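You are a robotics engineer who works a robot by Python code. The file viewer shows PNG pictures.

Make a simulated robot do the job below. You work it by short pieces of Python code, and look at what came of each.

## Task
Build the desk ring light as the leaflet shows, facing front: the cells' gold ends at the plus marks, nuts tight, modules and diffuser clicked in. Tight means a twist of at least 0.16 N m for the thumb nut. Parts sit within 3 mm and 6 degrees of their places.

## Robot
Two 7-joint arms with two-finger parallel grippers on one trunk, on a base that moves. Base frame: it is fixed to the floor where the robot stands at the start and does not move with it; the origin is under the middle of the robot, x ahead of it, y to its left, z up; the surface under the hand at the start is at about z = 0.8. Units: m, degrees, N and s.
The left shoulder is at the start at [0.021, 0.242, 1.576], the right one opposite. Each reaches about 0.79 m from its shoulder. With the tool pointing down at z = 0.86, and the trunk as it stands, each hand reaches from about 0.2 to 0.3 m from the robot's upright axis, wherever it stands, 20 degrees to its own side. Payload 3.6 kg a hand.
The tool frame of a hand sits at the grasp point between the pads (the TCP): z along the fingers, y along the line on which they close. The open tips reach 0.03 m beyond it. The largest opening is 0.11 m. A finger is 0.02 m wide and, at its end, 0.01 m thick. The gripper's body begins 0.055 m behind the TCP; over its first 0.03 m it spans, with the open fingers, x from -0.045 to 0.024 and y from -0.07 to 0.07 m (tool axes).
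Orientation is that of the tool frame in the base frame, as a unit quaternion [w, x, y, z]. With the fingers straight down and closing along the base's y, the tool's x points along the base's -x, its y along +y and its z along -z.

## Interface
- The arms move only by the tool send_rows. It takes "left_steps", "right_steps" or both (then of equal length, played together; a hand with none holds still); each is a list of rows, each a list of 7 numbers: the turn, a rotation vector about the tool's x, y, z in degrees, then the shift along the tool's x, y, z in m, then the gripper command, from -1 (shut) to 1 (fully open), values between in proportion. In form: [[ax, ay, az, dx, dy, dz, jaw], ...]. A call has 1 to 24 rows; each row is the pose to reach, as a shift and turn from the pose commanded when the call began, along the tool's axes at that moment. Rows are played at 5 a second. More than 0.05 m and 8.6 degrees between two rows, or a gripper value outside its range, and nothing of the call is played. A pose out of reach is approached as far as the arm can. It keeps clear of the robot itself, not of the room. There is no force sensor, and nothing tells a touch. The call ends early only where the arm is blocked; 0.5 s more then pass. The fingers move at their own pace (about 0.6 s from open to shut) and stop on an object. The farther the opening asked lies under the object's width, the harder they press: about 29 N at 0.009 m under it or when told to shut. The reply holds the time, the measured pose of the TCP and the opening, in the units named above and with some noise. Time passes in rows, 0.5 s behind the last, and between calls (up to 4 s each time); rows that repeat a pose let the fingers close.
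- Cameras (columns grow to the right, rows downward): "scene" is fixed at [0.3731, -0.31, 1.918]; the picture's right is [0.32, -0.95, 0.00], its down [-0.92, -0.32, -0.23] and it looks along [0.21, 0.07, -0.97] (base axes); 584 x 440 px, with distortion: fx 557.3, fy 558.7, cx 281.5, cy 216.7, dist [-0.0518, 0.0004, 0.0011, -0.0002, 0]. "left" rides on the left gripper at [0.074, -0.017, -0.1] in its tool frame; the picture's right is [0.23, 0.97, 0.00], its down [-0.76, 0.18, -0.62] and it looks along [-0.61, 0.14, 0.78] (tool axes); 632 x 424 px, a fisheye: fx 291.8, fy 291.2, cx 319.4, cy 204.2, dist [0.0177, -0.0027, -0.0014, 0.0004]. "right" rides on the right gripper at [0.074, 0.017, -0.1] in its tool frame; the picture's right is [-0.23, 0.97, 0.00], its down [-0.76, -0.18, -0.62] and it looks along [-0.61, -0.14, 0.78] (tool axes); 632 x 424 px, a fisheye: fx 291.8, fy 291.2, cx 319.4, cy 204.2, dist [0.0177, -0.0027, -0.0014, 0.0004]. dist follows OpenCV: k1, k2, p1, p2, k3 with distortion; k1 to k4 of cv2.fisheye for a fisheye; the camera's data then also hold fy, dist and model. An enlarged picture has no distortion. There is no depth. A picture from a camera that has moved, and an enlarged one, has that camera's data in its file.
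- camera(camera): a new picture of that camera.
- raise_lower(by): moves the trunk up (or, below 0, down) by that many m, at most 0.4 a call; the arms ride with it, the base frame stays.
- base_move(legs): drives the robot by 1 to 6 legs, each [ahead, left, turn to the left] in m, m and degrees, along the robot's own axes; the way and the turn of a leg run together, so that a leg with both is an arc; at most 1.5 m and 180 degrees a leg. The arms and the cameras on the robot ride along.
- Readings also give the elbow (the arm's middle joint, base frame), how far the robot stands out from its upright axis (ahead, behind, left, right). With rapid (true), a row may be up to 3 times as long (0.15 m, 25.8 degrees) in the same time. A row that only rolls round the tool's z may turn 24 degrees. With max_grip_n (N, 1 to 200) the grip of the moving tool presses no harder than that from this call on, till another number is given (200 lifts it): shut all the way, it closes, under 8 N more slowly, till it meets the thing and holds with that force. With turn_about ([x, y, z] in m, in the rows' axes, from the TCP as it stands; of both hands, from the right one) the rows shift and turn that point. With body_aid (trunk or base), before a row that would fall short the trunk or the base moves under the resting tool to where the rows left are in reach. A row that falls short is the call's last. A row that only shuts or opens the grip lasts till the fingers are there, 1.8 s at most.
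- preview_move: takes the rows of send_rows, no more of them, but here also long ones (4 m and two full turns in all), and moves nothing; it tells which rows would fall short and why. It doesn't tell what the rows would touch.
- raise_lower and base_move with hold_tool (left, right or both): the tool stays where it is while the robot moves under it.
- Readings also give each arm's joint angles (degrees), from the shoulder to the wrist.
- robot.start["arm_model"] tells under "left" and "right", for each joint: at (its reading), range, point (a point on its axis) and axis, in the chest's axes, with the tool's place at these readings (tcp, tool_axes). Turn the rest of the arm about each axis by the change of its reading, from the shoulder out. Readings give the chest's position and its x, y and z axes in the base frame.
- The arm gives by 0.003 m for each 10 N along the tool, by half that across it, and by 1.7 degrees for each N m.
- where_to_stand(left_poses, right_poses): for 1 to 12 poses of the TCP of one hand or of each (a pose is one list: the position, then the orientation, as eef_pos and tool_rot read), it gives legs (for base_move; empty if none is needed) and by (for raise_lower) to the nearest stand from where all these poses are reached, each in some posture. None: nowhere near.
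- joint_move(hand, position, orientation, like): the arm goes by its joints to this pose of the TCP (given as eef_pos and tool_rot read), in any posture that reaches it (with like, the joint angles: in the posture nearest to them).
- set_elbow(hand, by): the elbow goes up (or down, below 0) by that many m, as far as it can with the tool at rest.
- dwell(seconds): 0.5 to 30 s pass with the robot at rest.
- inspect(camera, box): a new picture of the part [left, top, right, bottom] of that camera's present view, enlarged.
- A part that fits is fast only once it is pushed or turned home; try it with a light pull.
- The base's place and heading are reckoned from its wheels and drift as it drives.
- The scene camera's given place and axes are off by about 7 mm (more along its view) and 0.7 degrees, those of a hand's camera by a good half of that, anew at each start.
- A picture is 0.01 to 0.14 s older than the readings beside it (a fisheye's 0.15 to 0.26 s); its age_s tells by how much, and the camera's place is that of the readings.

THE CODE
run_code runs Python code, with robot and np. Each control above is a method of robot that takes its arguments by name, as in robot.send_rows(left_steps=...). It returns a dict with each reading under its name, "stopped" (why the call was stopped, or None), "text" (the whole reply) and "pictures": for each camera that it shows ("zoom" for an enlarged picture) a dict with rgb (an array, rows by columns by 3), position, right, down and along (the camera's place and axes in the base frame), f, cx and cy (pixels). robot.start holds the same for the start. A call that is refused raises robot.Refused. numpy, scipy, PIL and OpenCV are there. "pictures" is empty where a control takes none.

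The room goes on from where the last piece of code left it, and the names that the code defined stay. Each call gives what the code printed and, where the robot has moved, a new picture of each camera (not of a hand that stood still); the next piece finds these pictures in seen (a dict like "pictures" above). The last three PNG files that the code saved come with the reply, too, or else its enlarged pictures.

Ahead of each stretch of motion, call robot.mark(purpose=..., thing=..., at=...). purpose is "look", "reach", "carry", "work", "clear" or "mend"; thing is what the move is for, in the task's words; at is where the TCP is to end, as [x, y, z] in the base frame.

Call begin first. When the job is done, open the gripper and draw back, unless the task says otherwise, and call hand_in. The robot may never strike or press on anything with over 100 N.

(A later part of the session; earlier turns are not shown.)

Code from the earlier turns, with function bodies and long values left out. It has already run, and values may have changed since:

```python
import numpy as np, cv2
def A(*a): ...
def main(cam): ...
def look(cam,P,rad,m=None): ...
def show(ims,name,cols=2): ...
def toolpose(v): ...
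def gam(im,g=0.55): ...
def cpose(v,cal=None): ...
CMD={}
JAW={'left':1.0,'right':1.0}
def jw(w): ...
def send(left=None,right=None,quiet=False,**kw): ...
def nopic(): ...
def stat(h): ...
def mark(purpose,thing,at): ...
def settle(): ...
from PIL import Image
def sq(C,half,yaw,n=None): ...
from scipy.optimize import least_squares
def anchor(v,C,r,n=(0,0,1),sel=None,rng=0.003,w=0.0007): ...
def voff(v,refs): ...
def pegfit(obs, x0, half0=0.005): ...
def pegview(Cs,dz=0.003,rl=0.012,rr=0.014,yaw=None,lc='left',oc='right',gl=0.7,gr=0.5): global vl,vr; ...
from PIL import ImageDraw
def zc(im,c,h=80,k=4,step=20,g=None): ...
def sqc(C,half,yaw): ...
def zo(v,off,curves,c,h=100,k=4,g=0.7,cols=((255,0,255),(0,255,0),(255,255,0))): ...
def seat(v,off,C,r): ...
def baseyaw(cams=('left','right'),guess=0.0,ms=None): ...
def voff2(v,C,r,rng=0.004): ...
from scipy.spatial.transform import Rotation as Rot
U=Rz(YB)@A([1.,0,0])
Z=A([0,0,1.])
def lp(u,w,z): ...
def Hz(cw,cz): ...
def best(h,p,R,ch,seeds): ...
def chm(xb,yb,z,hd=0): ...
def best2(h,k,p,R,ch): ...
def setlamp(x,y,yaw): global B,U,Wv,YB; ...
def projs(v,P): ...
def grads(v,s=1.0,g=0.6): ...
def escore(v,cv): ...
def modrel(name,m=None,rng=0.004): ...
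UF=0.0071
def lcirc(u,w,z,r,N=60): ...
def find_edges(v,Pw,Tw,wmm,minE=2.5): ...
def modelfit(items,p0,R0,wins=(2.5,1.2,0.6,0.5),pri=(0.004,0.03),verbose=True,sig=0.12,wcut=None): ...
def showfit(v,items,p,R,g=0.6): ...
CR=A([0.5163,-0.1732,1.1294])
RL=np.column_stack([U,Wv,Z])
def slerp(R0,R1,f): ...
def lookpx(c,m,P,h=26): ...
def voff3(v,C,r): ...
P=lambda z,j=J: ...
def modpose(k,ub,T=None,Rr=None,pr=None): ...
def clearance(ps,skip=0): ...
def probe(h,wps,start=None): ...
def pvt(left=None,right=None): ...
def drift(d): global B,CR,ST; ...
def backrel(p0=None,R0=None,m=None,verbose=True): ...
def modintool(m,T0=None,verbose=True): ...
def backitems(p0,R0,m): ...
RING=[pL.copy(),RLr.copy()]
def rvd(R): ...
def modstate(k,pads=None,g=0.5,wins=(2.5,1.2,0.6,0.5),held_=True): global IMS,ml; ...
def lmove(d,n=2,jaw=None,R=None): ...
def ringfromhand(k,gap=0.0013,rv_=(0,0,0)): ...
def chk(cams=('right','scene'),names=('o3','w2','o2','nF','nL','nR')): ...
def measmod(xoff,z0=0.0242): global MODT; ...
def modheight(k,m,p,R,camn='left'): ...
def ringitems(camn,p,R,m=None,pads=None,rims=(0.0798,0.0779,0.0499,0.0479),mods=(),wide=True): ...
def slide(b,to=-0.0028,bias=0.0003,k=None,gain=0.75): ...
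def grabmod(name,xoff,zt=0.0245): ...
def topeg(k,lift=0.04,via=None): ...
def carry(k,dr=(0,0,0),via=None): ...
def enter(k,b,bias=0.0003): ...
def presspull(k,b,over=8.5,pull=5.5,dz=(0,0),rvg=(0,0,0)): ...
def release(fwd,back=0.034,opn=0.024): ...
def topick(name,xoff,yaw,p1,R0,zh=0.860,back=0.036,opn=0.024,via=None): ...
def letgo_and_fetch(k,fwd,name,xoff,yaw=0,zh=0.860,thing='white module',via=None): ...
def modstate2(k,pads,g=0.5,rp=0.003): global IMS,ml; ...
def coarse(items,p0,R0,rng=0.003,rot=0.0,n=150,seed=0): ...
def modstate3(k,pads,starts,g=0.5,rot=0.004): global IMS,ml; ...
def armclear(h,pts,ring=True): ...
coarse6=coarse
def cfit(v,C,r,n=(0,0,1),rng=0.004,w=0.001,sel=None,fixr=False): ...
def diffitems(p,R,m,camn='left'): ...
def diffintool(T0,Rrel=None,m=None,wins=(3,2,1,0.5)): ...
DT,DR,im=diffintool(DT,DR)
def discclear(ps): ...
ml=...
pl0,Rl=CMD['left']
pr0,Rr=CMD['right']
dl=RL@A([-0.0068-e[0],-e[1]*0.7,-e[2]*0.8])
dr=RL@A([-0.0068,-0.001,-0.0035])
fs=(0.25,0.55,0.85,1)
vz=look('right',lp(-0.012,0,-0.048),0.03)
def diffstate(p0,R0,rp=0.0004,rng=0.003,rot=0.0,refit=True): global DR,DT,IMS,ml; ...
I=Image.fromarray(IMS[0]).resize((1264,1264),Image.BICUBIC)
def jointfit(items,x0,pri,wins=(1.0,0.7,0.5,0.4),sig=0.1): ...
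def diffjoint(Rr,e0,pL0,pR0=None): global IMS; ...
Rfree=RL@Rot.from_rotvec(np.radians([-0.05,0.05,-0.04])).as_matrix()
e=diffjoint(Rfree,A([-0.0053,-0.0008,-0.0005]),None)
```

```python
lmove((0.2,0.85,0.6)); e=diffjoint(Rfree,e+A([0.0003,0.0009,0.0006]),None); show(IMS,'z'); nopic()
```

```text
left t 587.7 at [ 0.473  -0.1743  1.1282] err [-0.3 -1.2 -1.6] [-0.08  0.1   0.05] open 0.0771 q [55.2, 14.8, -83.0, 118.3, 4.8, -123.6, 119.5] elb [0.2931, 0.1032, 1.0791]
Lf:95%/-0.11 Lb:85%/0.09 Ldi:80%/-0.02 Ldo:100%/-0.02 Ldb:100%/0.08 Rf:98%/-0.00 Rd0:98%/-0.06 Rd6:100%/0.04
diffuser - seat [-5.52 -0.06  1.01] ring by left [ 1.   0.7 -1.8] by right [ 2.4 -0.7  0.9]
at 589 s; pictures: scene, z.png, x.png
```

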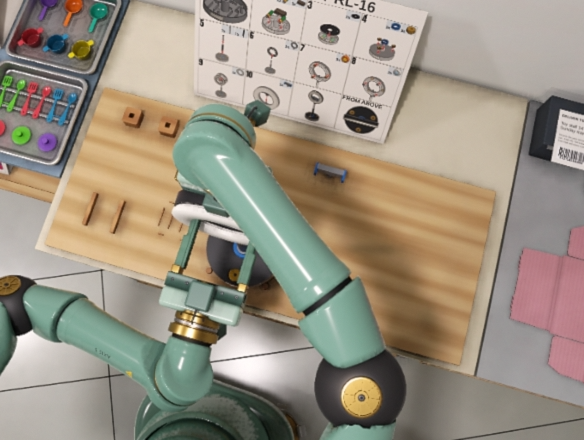

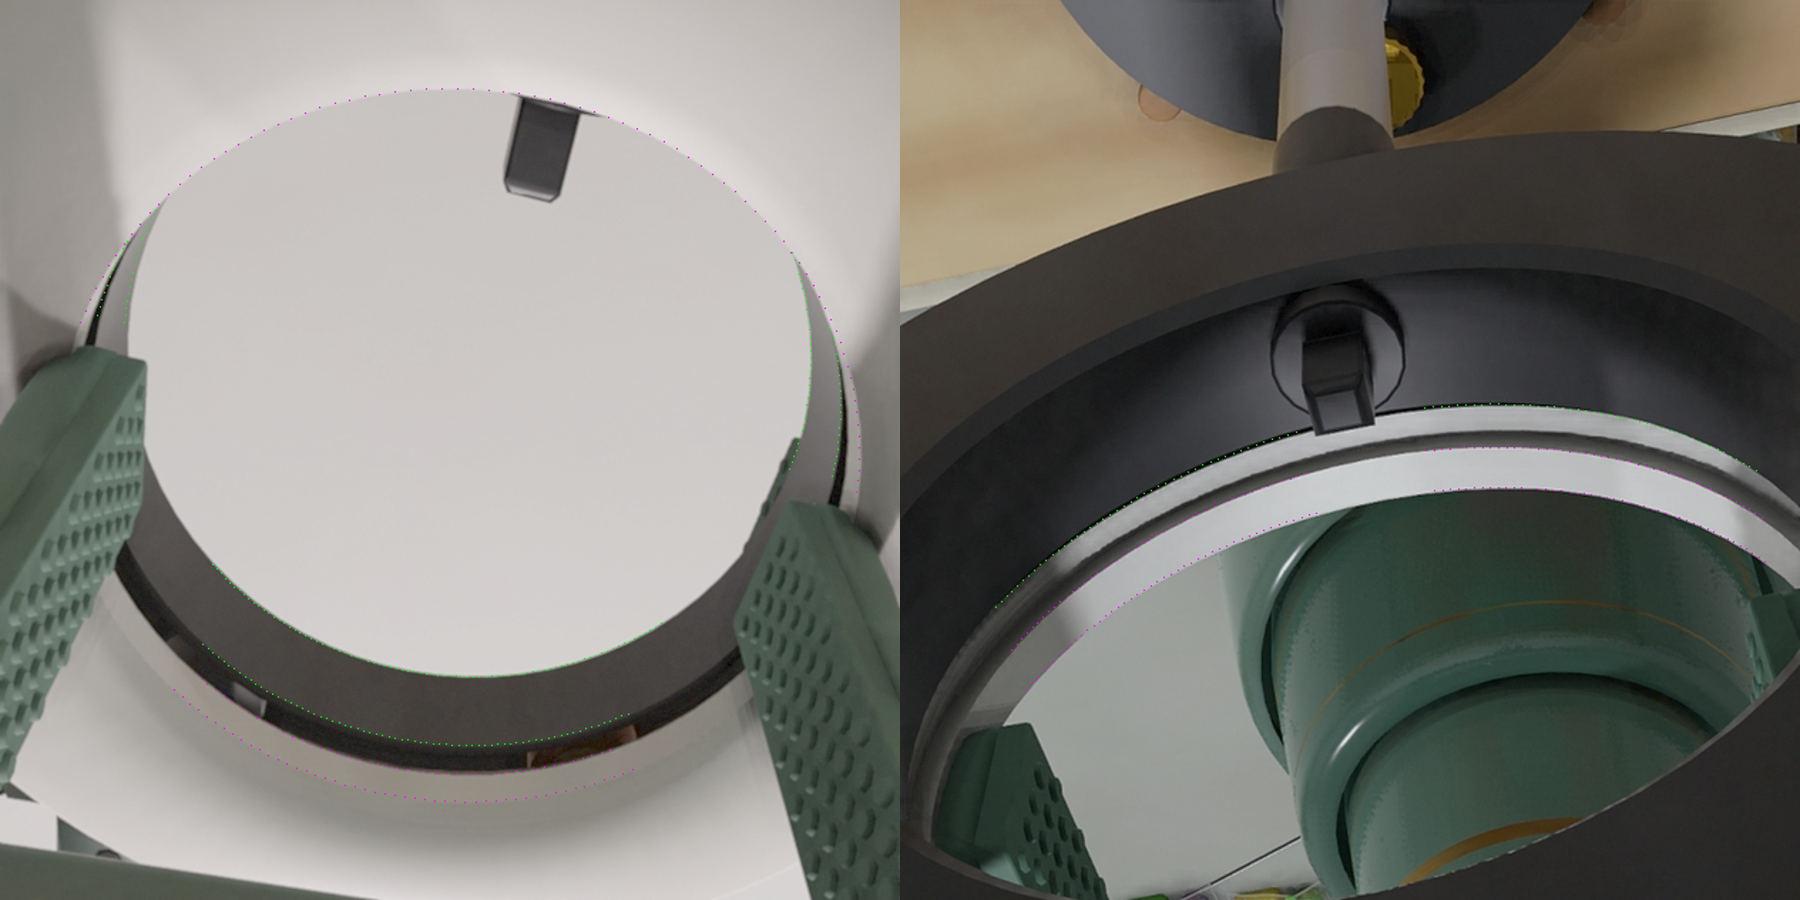

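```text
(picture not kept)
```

```python
import inspect as _i
mark('carry','diffuser',[0.478,-0.174,1.127])
lmove((0.8,0,-0.5),1)
e=diffjoint(Rfree,A([-0.0047,0,0.0003]),None)
stat('left'); show(IMS,'z',2); nopic()
```

```text
left t 589.8 at [ 0.4733 -0.1746  1.128 ] err [-0.8 -1.6 -1.3] [-0.08  0.1   0.05] open 0.0772 q [55.2, 14.7, -83.0, 118.2, 4.8, -123.5, 119.5] elb [0.2931, 0.1032, 1.0791]
Lf:94%/-0.18 Lb:99%/0.05 Ldi:82%/-0.00 Ldo:100%/-0.01 Ldb:100%/0.10 Rf:98%/0.01 Rd0:86%/-0.06 Rd6:100%/0.02
diffuser - seat [-5.5  -0.27  0.07] ring by left [ 1.7  1.  -1.5] by right [ 2.3 -0.2 -0.2]
left t 590.6 at [ 0.4732 -0.1745  1.128 ] err [-0.9 -1.4 -1.3] [-0.08  0.1   0.05] open 0.0772 q [55.3, 14.7, -83.0, 118.2, 4.8, -123.5, 119.5] elb [0.2931, 0.1032, 1.0791]
at 593 s; pictures: scene, z.png, x.png
```

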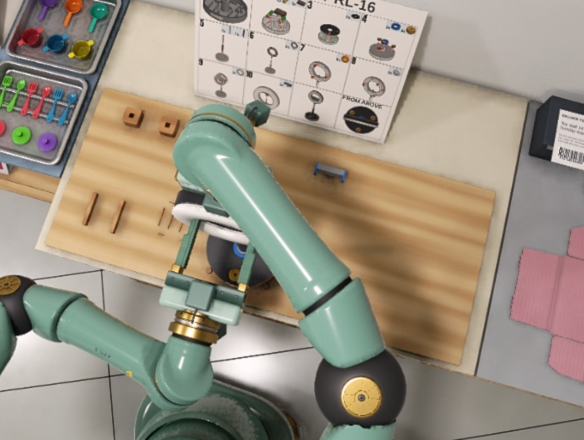

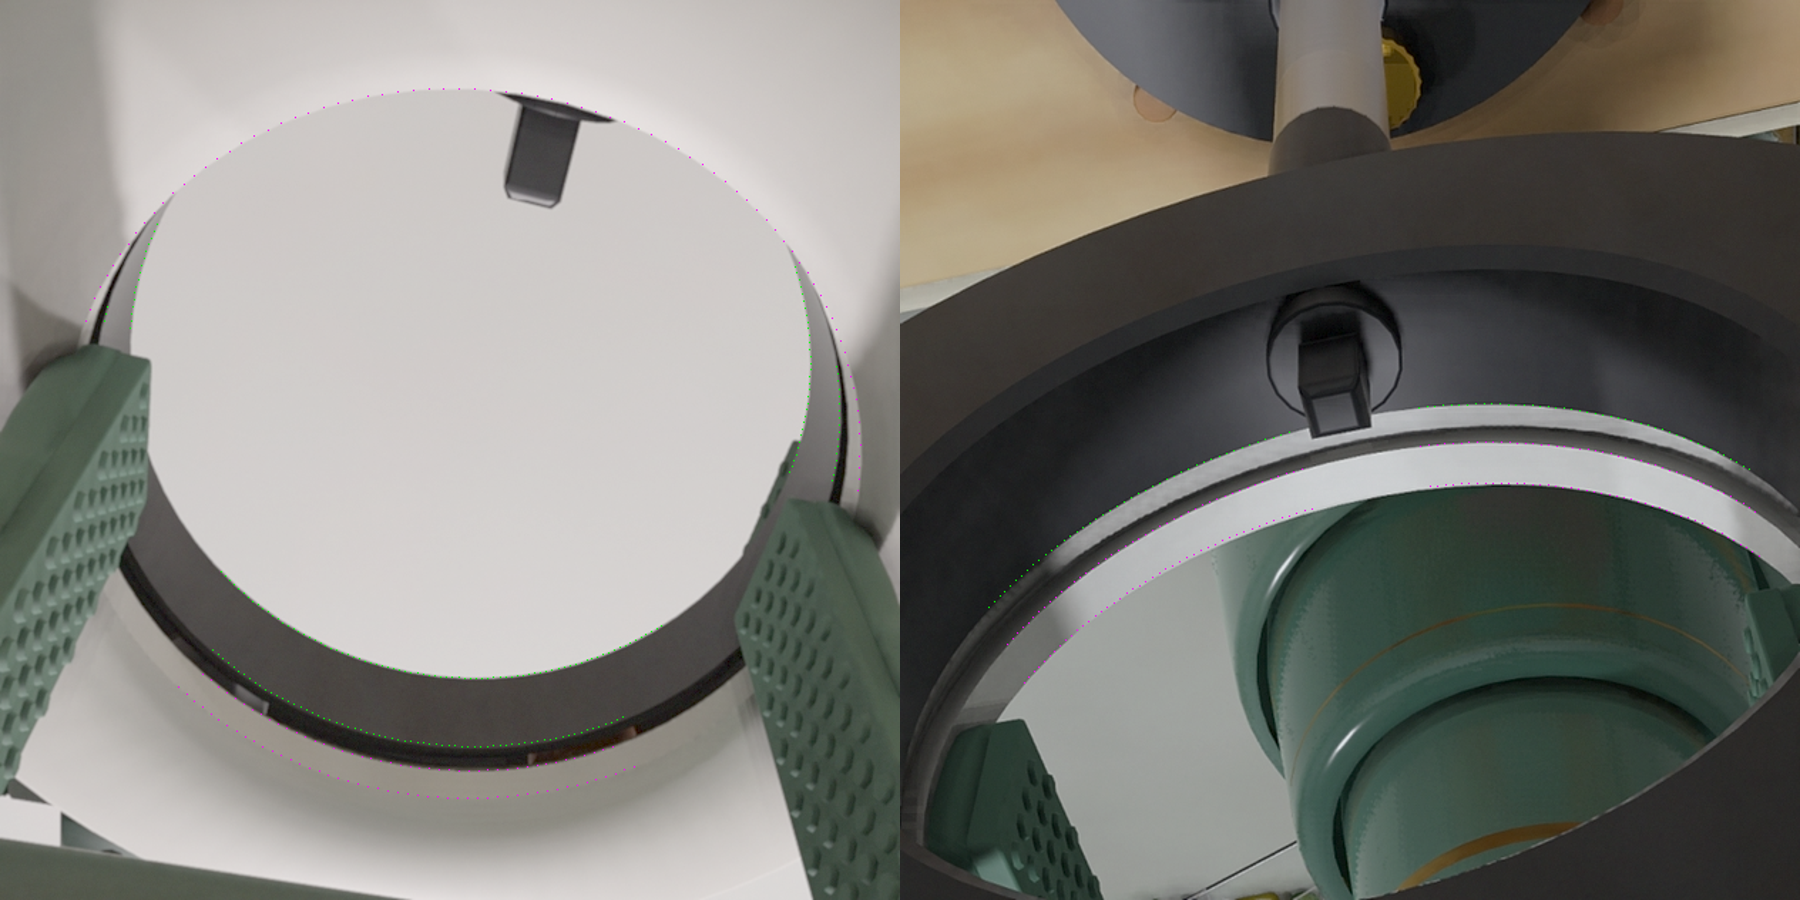

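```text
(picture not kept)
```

```python
lmove((4.0,0.15,0.2),3)
e=diffjoint(Rfree,A([-0.002,0,0.0]),None)
stat('left'); show(IMS,'z',2); nopic()
```

```text
left t 596.0 at [ 0.4779 -0.1754  1.1283] err [-0.2 -2.7 -1.2] [-0.08  0.11  0.04] open 0.0772 q [55.7, 14.8, -82.9, 117.4, 4.7, -122.7, 119.5] elb [0.2978, 0.1045, 1.0799]
Lb:99%/0.04 Ldi:80%/-0.02 Ldo:99%/-0.02 Ldb:100%/0.03 Rf:97%/-0.03 Rd0:75%/-0.13 Rd6:100%/0.07
diffuser - seat [-1.33 -0.08 -0.36] ring by left [ 2.  -0.3 -0.8] by right [ 2.4 -0.8  0. ]
left t 596.7 at [ 0.4778 -0.1754  1.1283] err [-0.3 -2.7 -1.2] [-0.09  0.13  0.02] open 0.0772 q [55.7, 14.8, -83.0, 117.5, 4.7, -122.6, 119.5] elb [0.2978, 0.1045, 1.0799]
at 600 s; pictures: scene, left, z.png, x.png
```

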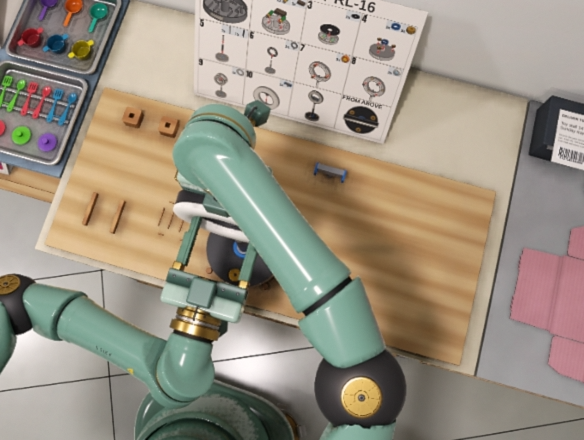

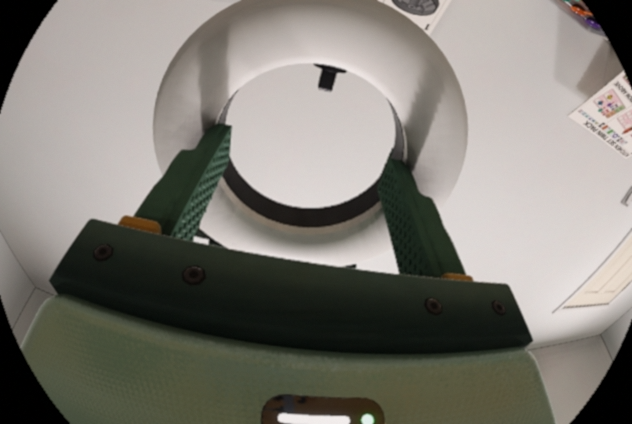

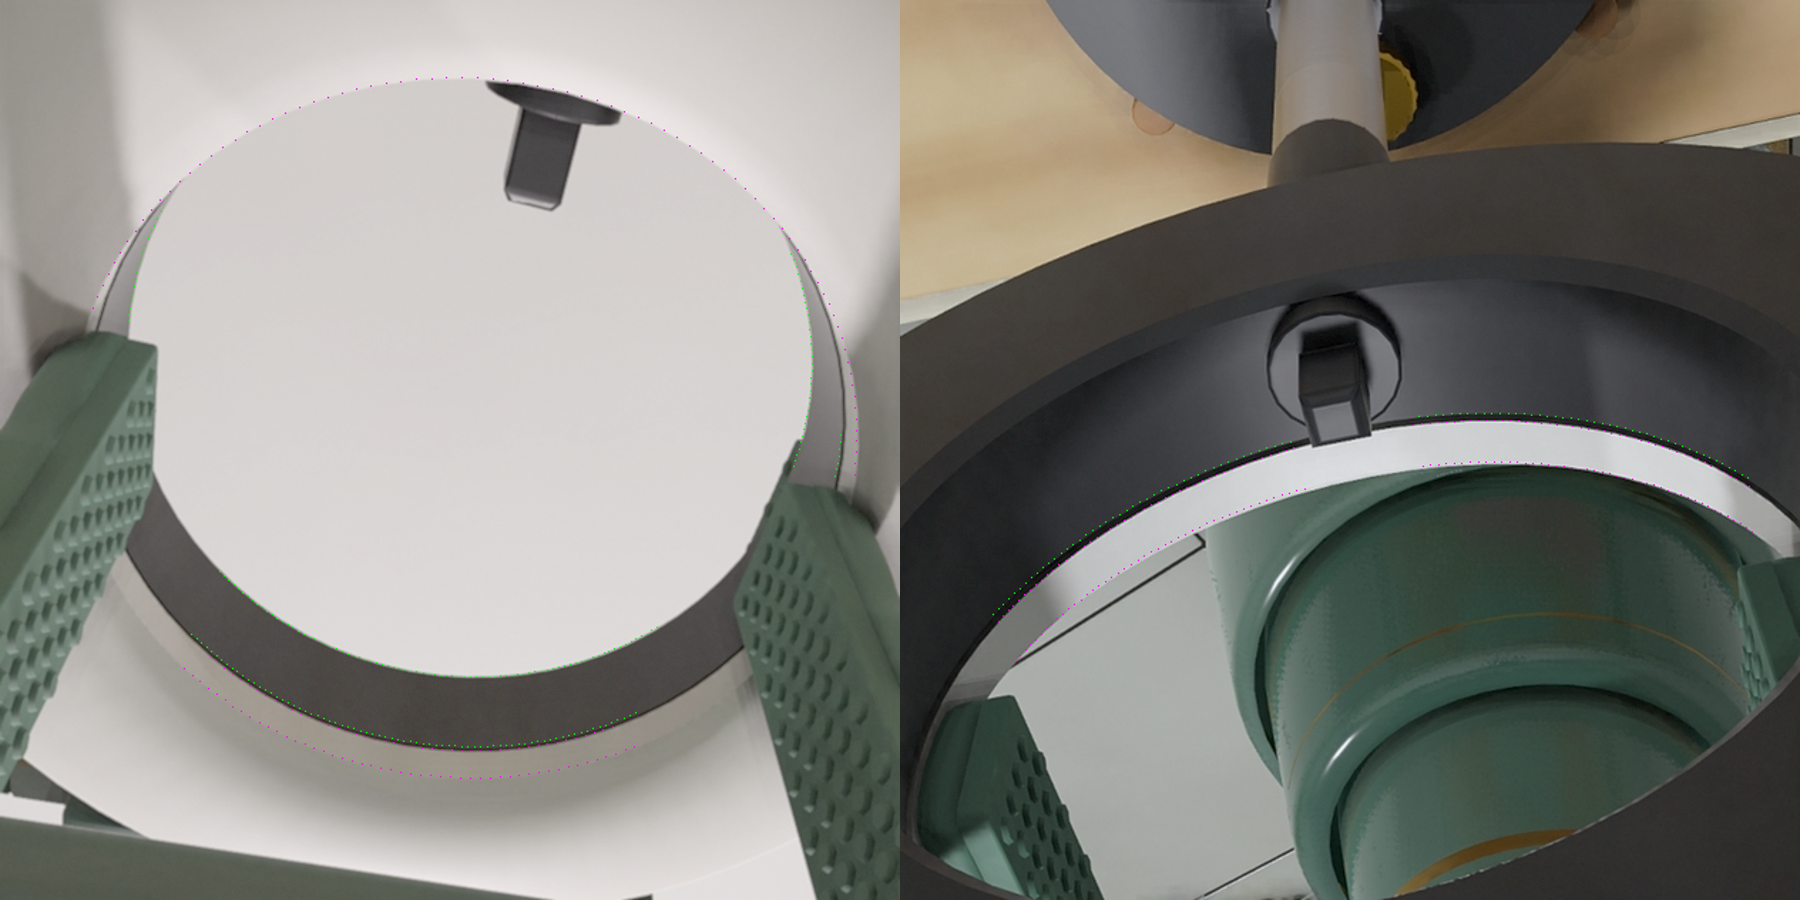

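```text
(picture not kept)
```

```python
mark('work','diffuser',[0.48,-0.175,1.128])
L0=(CMD['left'][0].copy(),CMD['left'][1].copy()); R0b=(CMD['right'][0].copy(),CMD['right'][1].copy())
def both(dl,dr,n=3,jl=None):
    pl,Rl=CMD['left']; pr,Rr_=CMD['right']; J=JAW['left'] if jl is None else jl
    send([(pl+RL@(A(dl)*1e-3)*(k+1)/n,Rl,J) for k in range(n)],[(pr+RL@(A(dr)*1e-3)*(k+1)/n,Rr_,JAW['right']) for k in range(n)],quiet=True); settle()
stat('right')
both((6.0,0,0.2),(-4.0,0,0),4)
stat('left'); stat('right')
e=diffjoint(Rfree,A([-0.0002,0,0.0]),None)
show(IMS,'z',2); nopic()
```

```text
right t 596.7 at [ 0.5416 -0.1721  1.1597] err [ 1.6 -3.4 -0.6] [ 0.23  0.38 -0.17] open 0.1095 q [104.8, -2.3, -92.1, 53.3, 138.3, -115.3, -89.0] elb [0.3578, -0.3921, 1.3263]
left t 601.5 at [ 0.4788 -0.1763  1.1289] err [-5.3 -3.9 -0.8] [-0.11 -0.46 -0.32] open 0.0772 q [56.0, 15.0, -83.2, 117.2, 4.2, -121.9, 119.4] elb [0.2987, 0.1009, 1.0835]
right t 601.5 at [ 0.54   -0.1722  1.1614] err [ 4.  -3.3  1.1] [ 0.13  0.25 -0.6 ] open 0.1095 q [104.9, -1.8, -92.1, 54.3, 138.3, -115.2, -88.2] elb [0.3527, -0.3945, 1.3285]
Lf:100%/-0.07 Lb:96%/0.00 Ldi:80%/-0.05 Ldo:96%/0.04 Ldb:100%/0.05 Rf:28%/0.27 Rd0:68%/-0.12 Rd6:100%/0.02
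diffuser - seat [-0.2   0.22 -0.53] ring by left [ 1.7 -1.9  0.2] by right [ 2.8 -0.9  1.3]
at 603 s; pictures: scene, left, z.png, x.png
```

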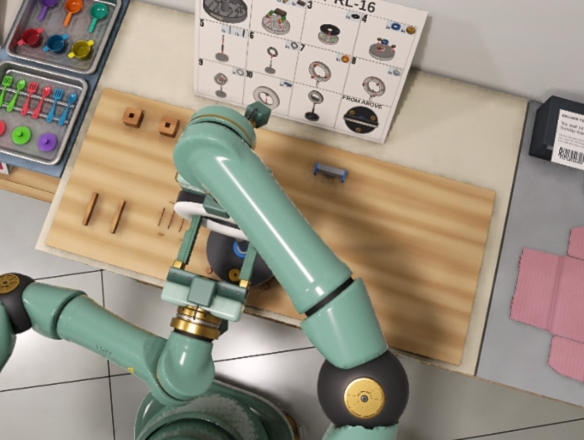

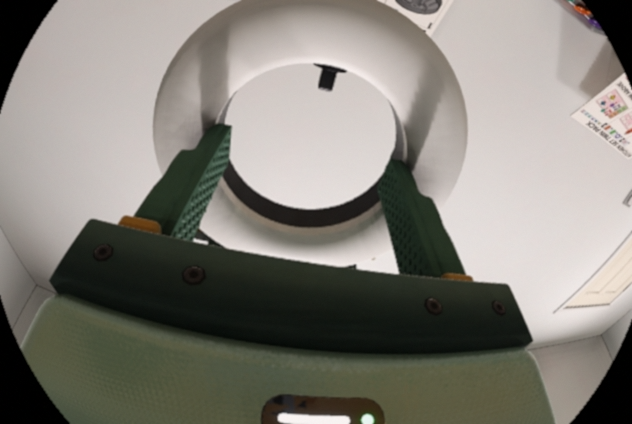

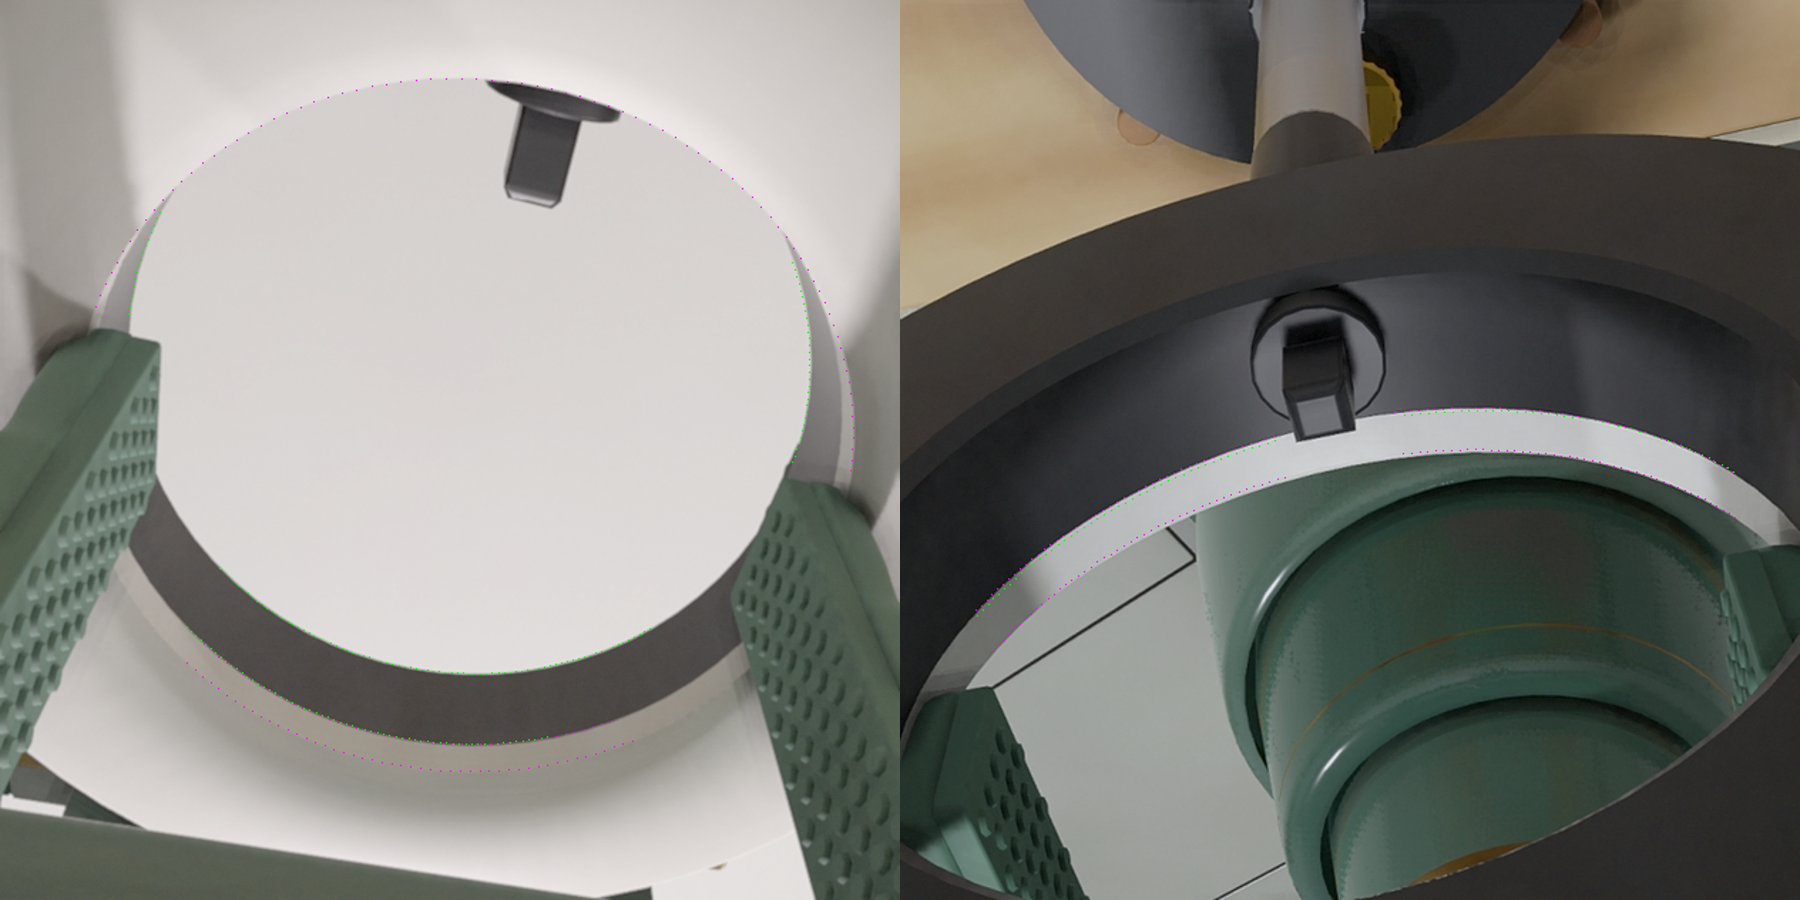

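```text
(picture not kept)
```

```python
both((2.7,0,0),(-1.5,0,0),2)
stat('left'); stat('right')
e=diffjoint(Rfree,A([-0.0002,0,0.0]),None); I1=IMS
both((-7.7,0.3,-0.3),(6.0,0,0),3)
stat('left'); stat('right')
e=diffjoint(Rfree,A([-0.0002,0,0.0]),None)
show(I1+IMS,'z',2); nopic()
```

```text
left t 605.8 at [ 0.4784 -0.1759  1.129 ] err [-8.4 -3.6 -0.7] [-0.13 -0.41 -0.31] open 0.0772 q [56.0, 14.9, -83.2, 117.2, 4.0, -121.8, 119.4] elb [0.2953, 0.1028, 1.0814]
right t 605.8 at [ 0.5406 -0.172   1.1611] err [ 6.1 -3.   0.8] [ 0.11 -0.1  -0.57] open 0.1095 q [105.0, -1.3, -92.1, 55.4, 137.9, -114.9, -87.8] elb [0.3543, -0.4002, 1.327]
Lf:100%/-0.05 Lb:69%/-0.02 Ldi:49%/-0.13 Ldo:85%/0.11 Ldb:100%/-0.01 Rf:100%/0.03 Rd0:59%/-0.14 Rd6:100%/0.03
diffuser - seat [-1.2  -0.01 -1.61] ring by left [ 1.8 -1.3  1.5] by right [ 3.6 -0.2 -1.5]
left t 610.5 at [ 0.4787 -0.1749  1.1274] err [-0.4 -2.5 -2. ] [-0.12  0.22  0.07] open 0.0772 q [55.4, 14.9, -82.5, 117.6, 4.6, -122.2, 118.8] elb [0.296, 0.1013, 1.0768]
right t 610.5 at [ 0.5409 -0.1718  1.1597] err [ 0.4 -3.1 -0.6] [ 0.12  0.35 -0.14] open 0.1095 q [104.8, -2.1, -91.9, 53.7, 138.2, -115.4, -88.7] elb [0.3588, -0.3942, 1.3257]
Lb:99%/0.03 Ldi:42%/-0.08 Ldo:75%/0.04 Ldb:100%/-0.03 Rf:100%/-0.02 Rd0:89%/-0.08 Rd6:100%/0.06
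diffuser - seat [-0.15  0.01 -0.14] ring by left [ 1.1 -0.1 -1.4] by right [ 0.6  0.6 -3.8]
at 612 s; pictures: scene, left, z.png, x.png
```

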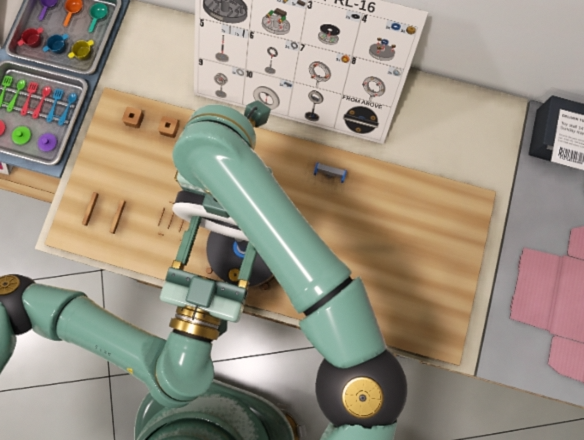

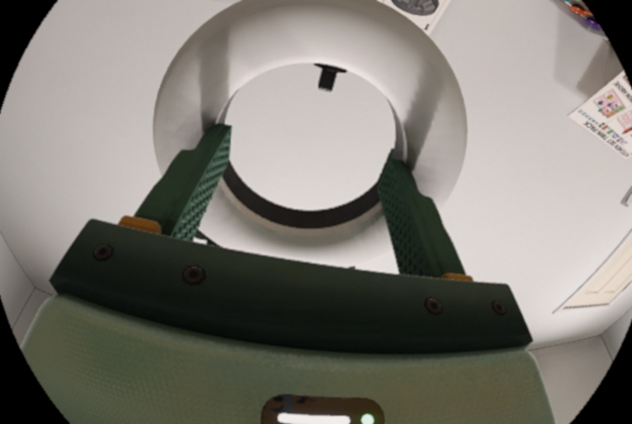

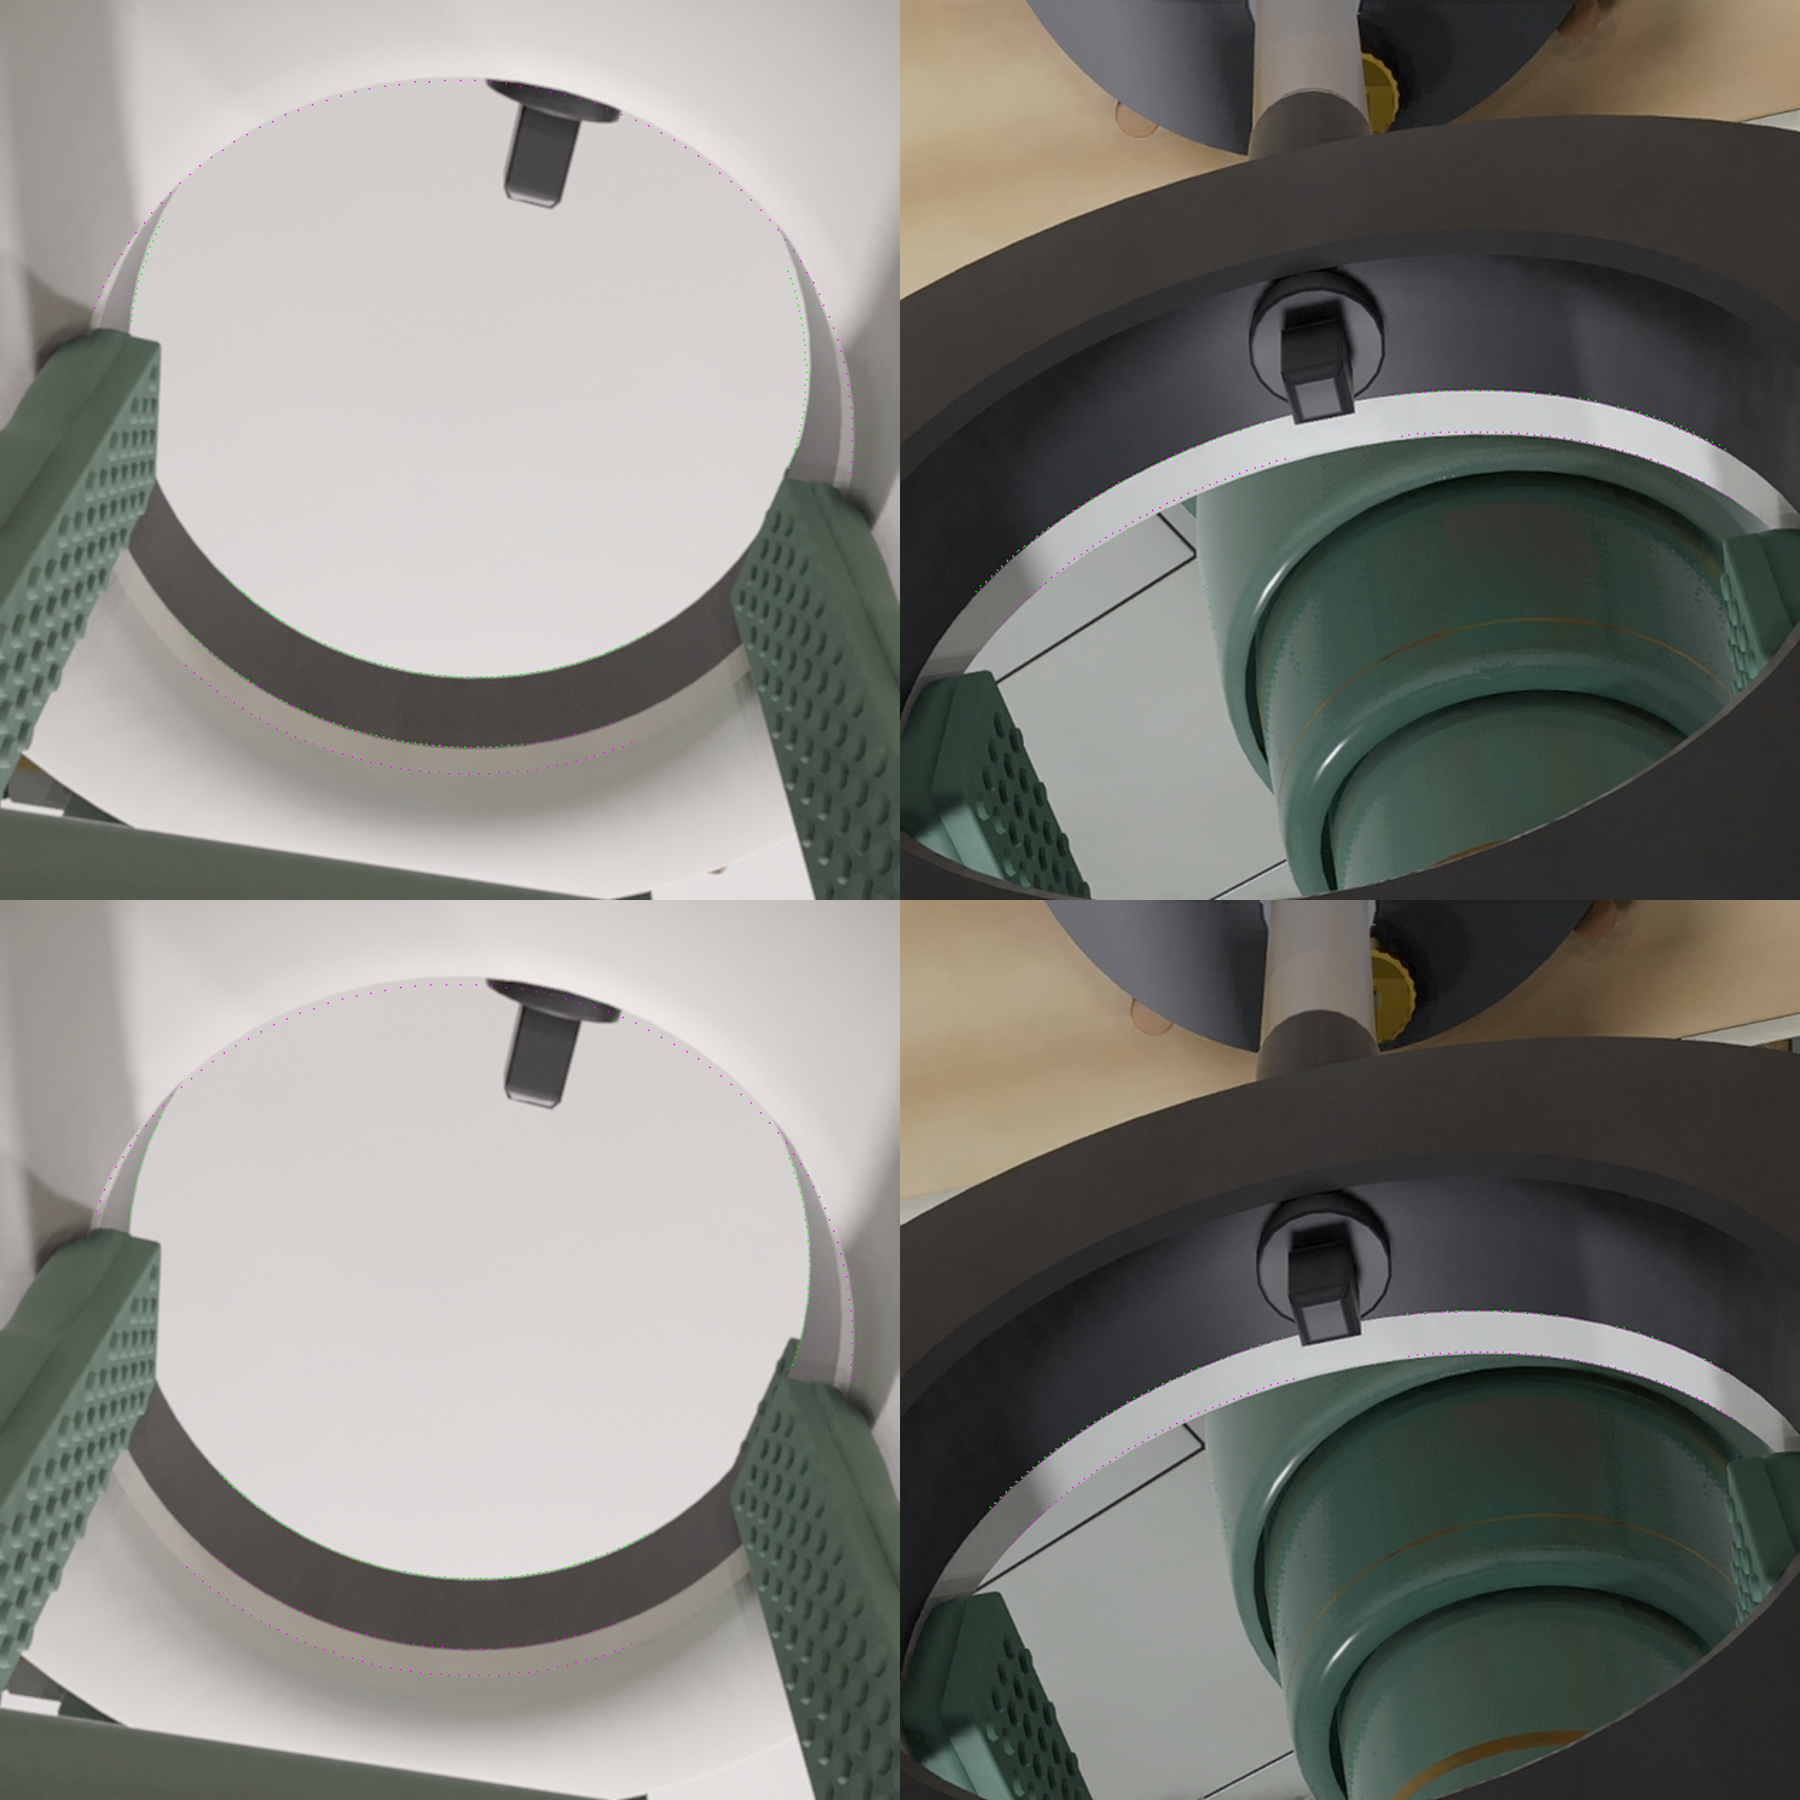

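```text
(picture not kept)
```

```python
def flushview():
    ml=main('left'); mr=main('right'); pt,Rt=toolpose(ml); pd=pt+Rt@DT; pL=pd+RL@A([0.0158,0,0])
    v=look('left',pL+RL@A([-0.008,0,0.003]),0.055,ml); vr=look('right',pL+RL@A([-0.008,0,-0.035]),0.05,mr)
    return [np.array(Image.fromarray(gam(x['rgb'],g)).resize((900,900),Image.BICUBIC)) for x,g in ((v,0.5),(vr,0.7))]
lmove((-5.0,0,0),3)
stat('left')
show(flushview(),'z',2); nopic()
```

```text
left t 614.4 at [ 0.473  -0.1744  1.1283] err [-1.1 -1.9 -1.1] [-0.09  0.13 -0.01] open 0.0772 q [54.8, 14.7, -82.4, 118.3, 4.2, -123.0, 118.6] elb [0.2935, 0.1003, 1.0771]
left t 615.2 at [ 0.4731 -0.1745  1.1282] err [-1.  -2.  -1.1] [-0.09  0.14  0.01] open 0.0772 q [54.8, 14.7, -82.4, 118.3, 4.2, -123.0, 118.7] elb [0.2935, 0.1003, 1.0771]
at 616 s; pictures: scene, left, z.png, x.png
```

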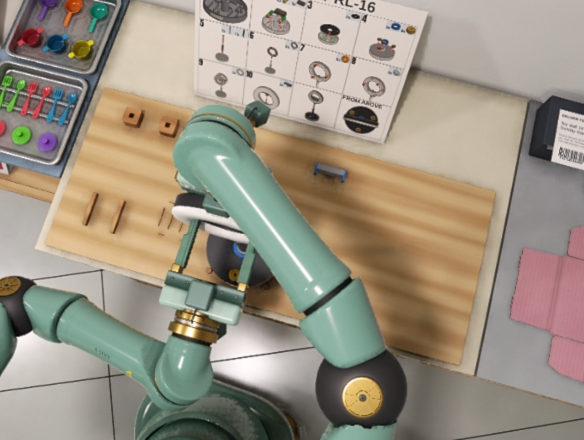

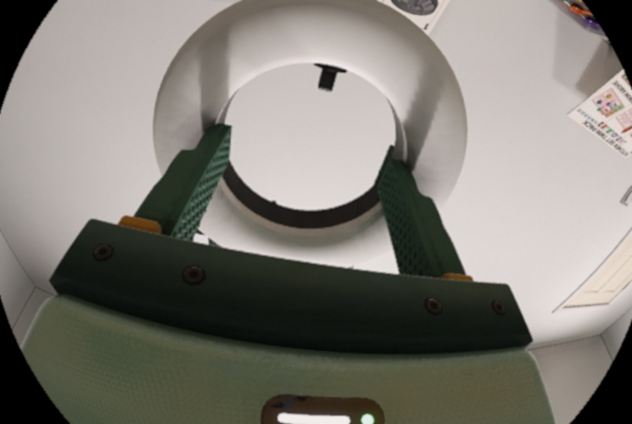

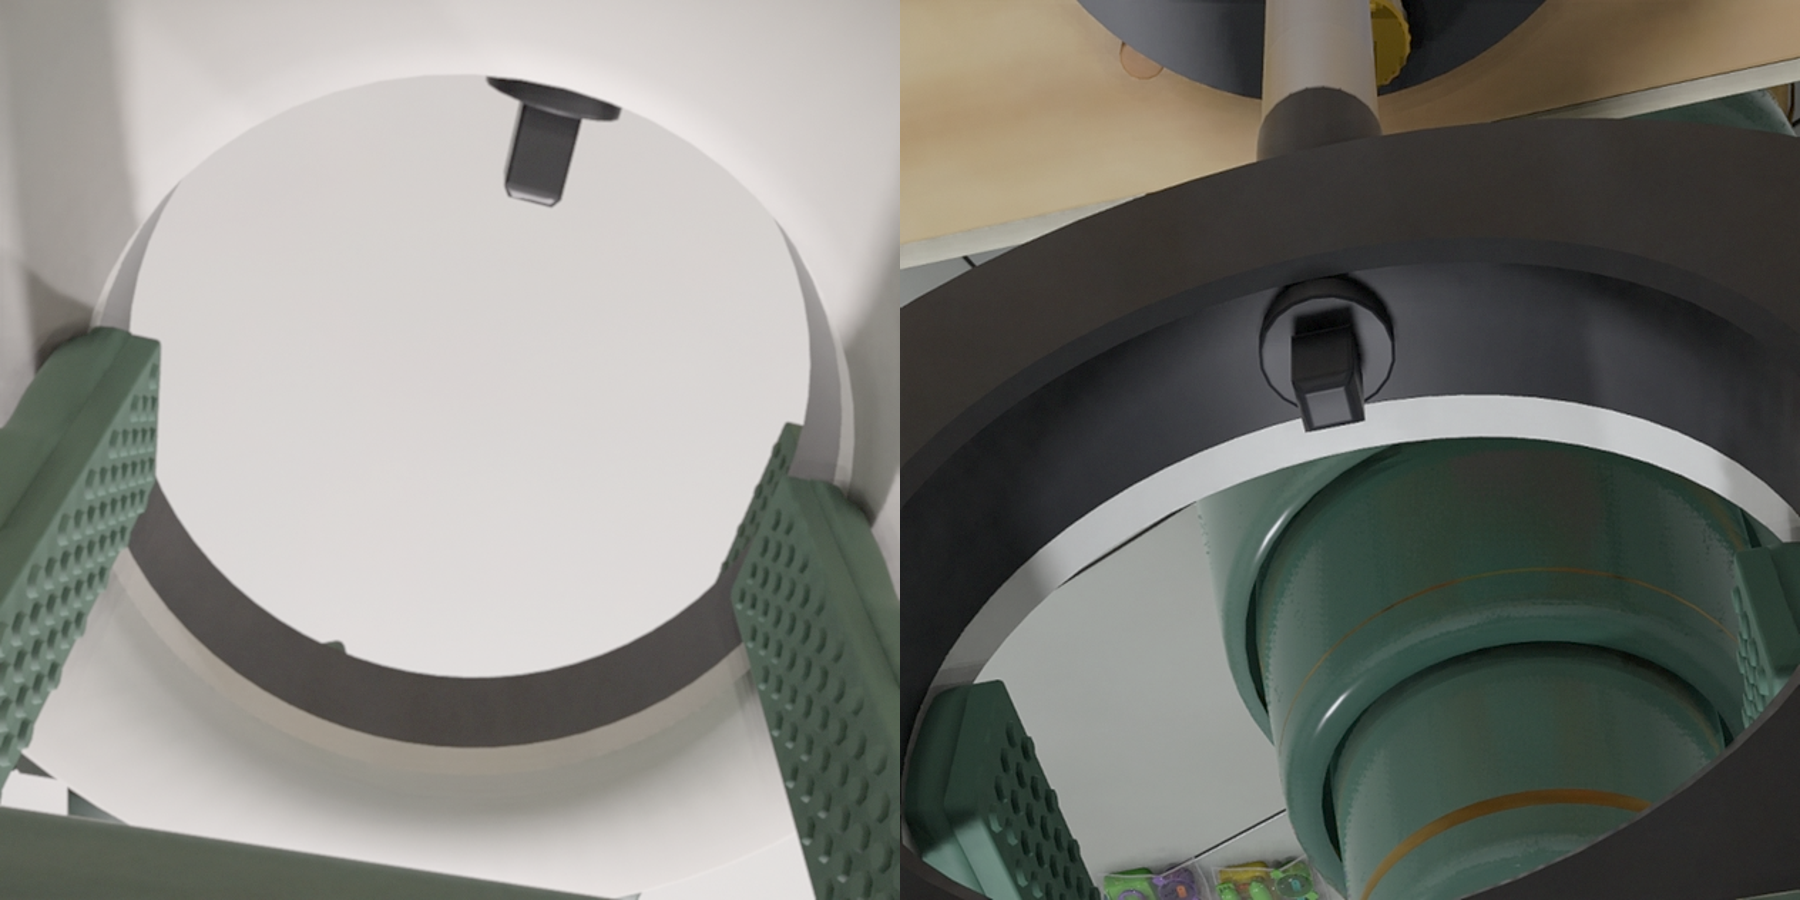

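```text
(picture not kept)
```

```python
mark('clear','diffuser',[0.478,-0.175,1.128])
p0,R0=CMD['left']; J=JAW['left']
ps=[(p0+RL@A([0.0047*k/2,0,0]),R0,J) for k in (1,2)]; ps+= [(ps[-1][0],R0,J),(ps[-1][0],R0,jw(0.058)),(ps[-1][0],R0,jw(0.058))]
send(ps); settle()
stat('left')
ims=flushview()
sc=look('scene',CR+A([-0.005,0,0.04]),0.1)
ims.append(np.array(Image.fromarray(gam(sc['rgb'],0.7)).resize((900,900),Image.BICUBIC)))
show(ims,'z',2); nopic()
```

```text
left t 617.6 at [ 0.4772 -0.1745  1.1287] err [-1.6 -2.1 -0.7] [-0.13 -0.13  0.13] open 0.0573 q [56.0, 15.0, -83.1, 117.5, 4.9, -122.7, 119.7] elb [0.2985, 0.105, 1.0829]
left t 618.1 at [ 0.4772 -0.1744  1.1287] err [-1.6 -2.  -0.7] [-0.11 -0.1   0.14] open 0.0573 q [55.9, 15.0, -83.1, 117.5, 4.9, -122.7, 119.7] elb [0.2985, 0.105, 1.0829]
at 618 s; pictures: scene, left, z.png, x.png
```

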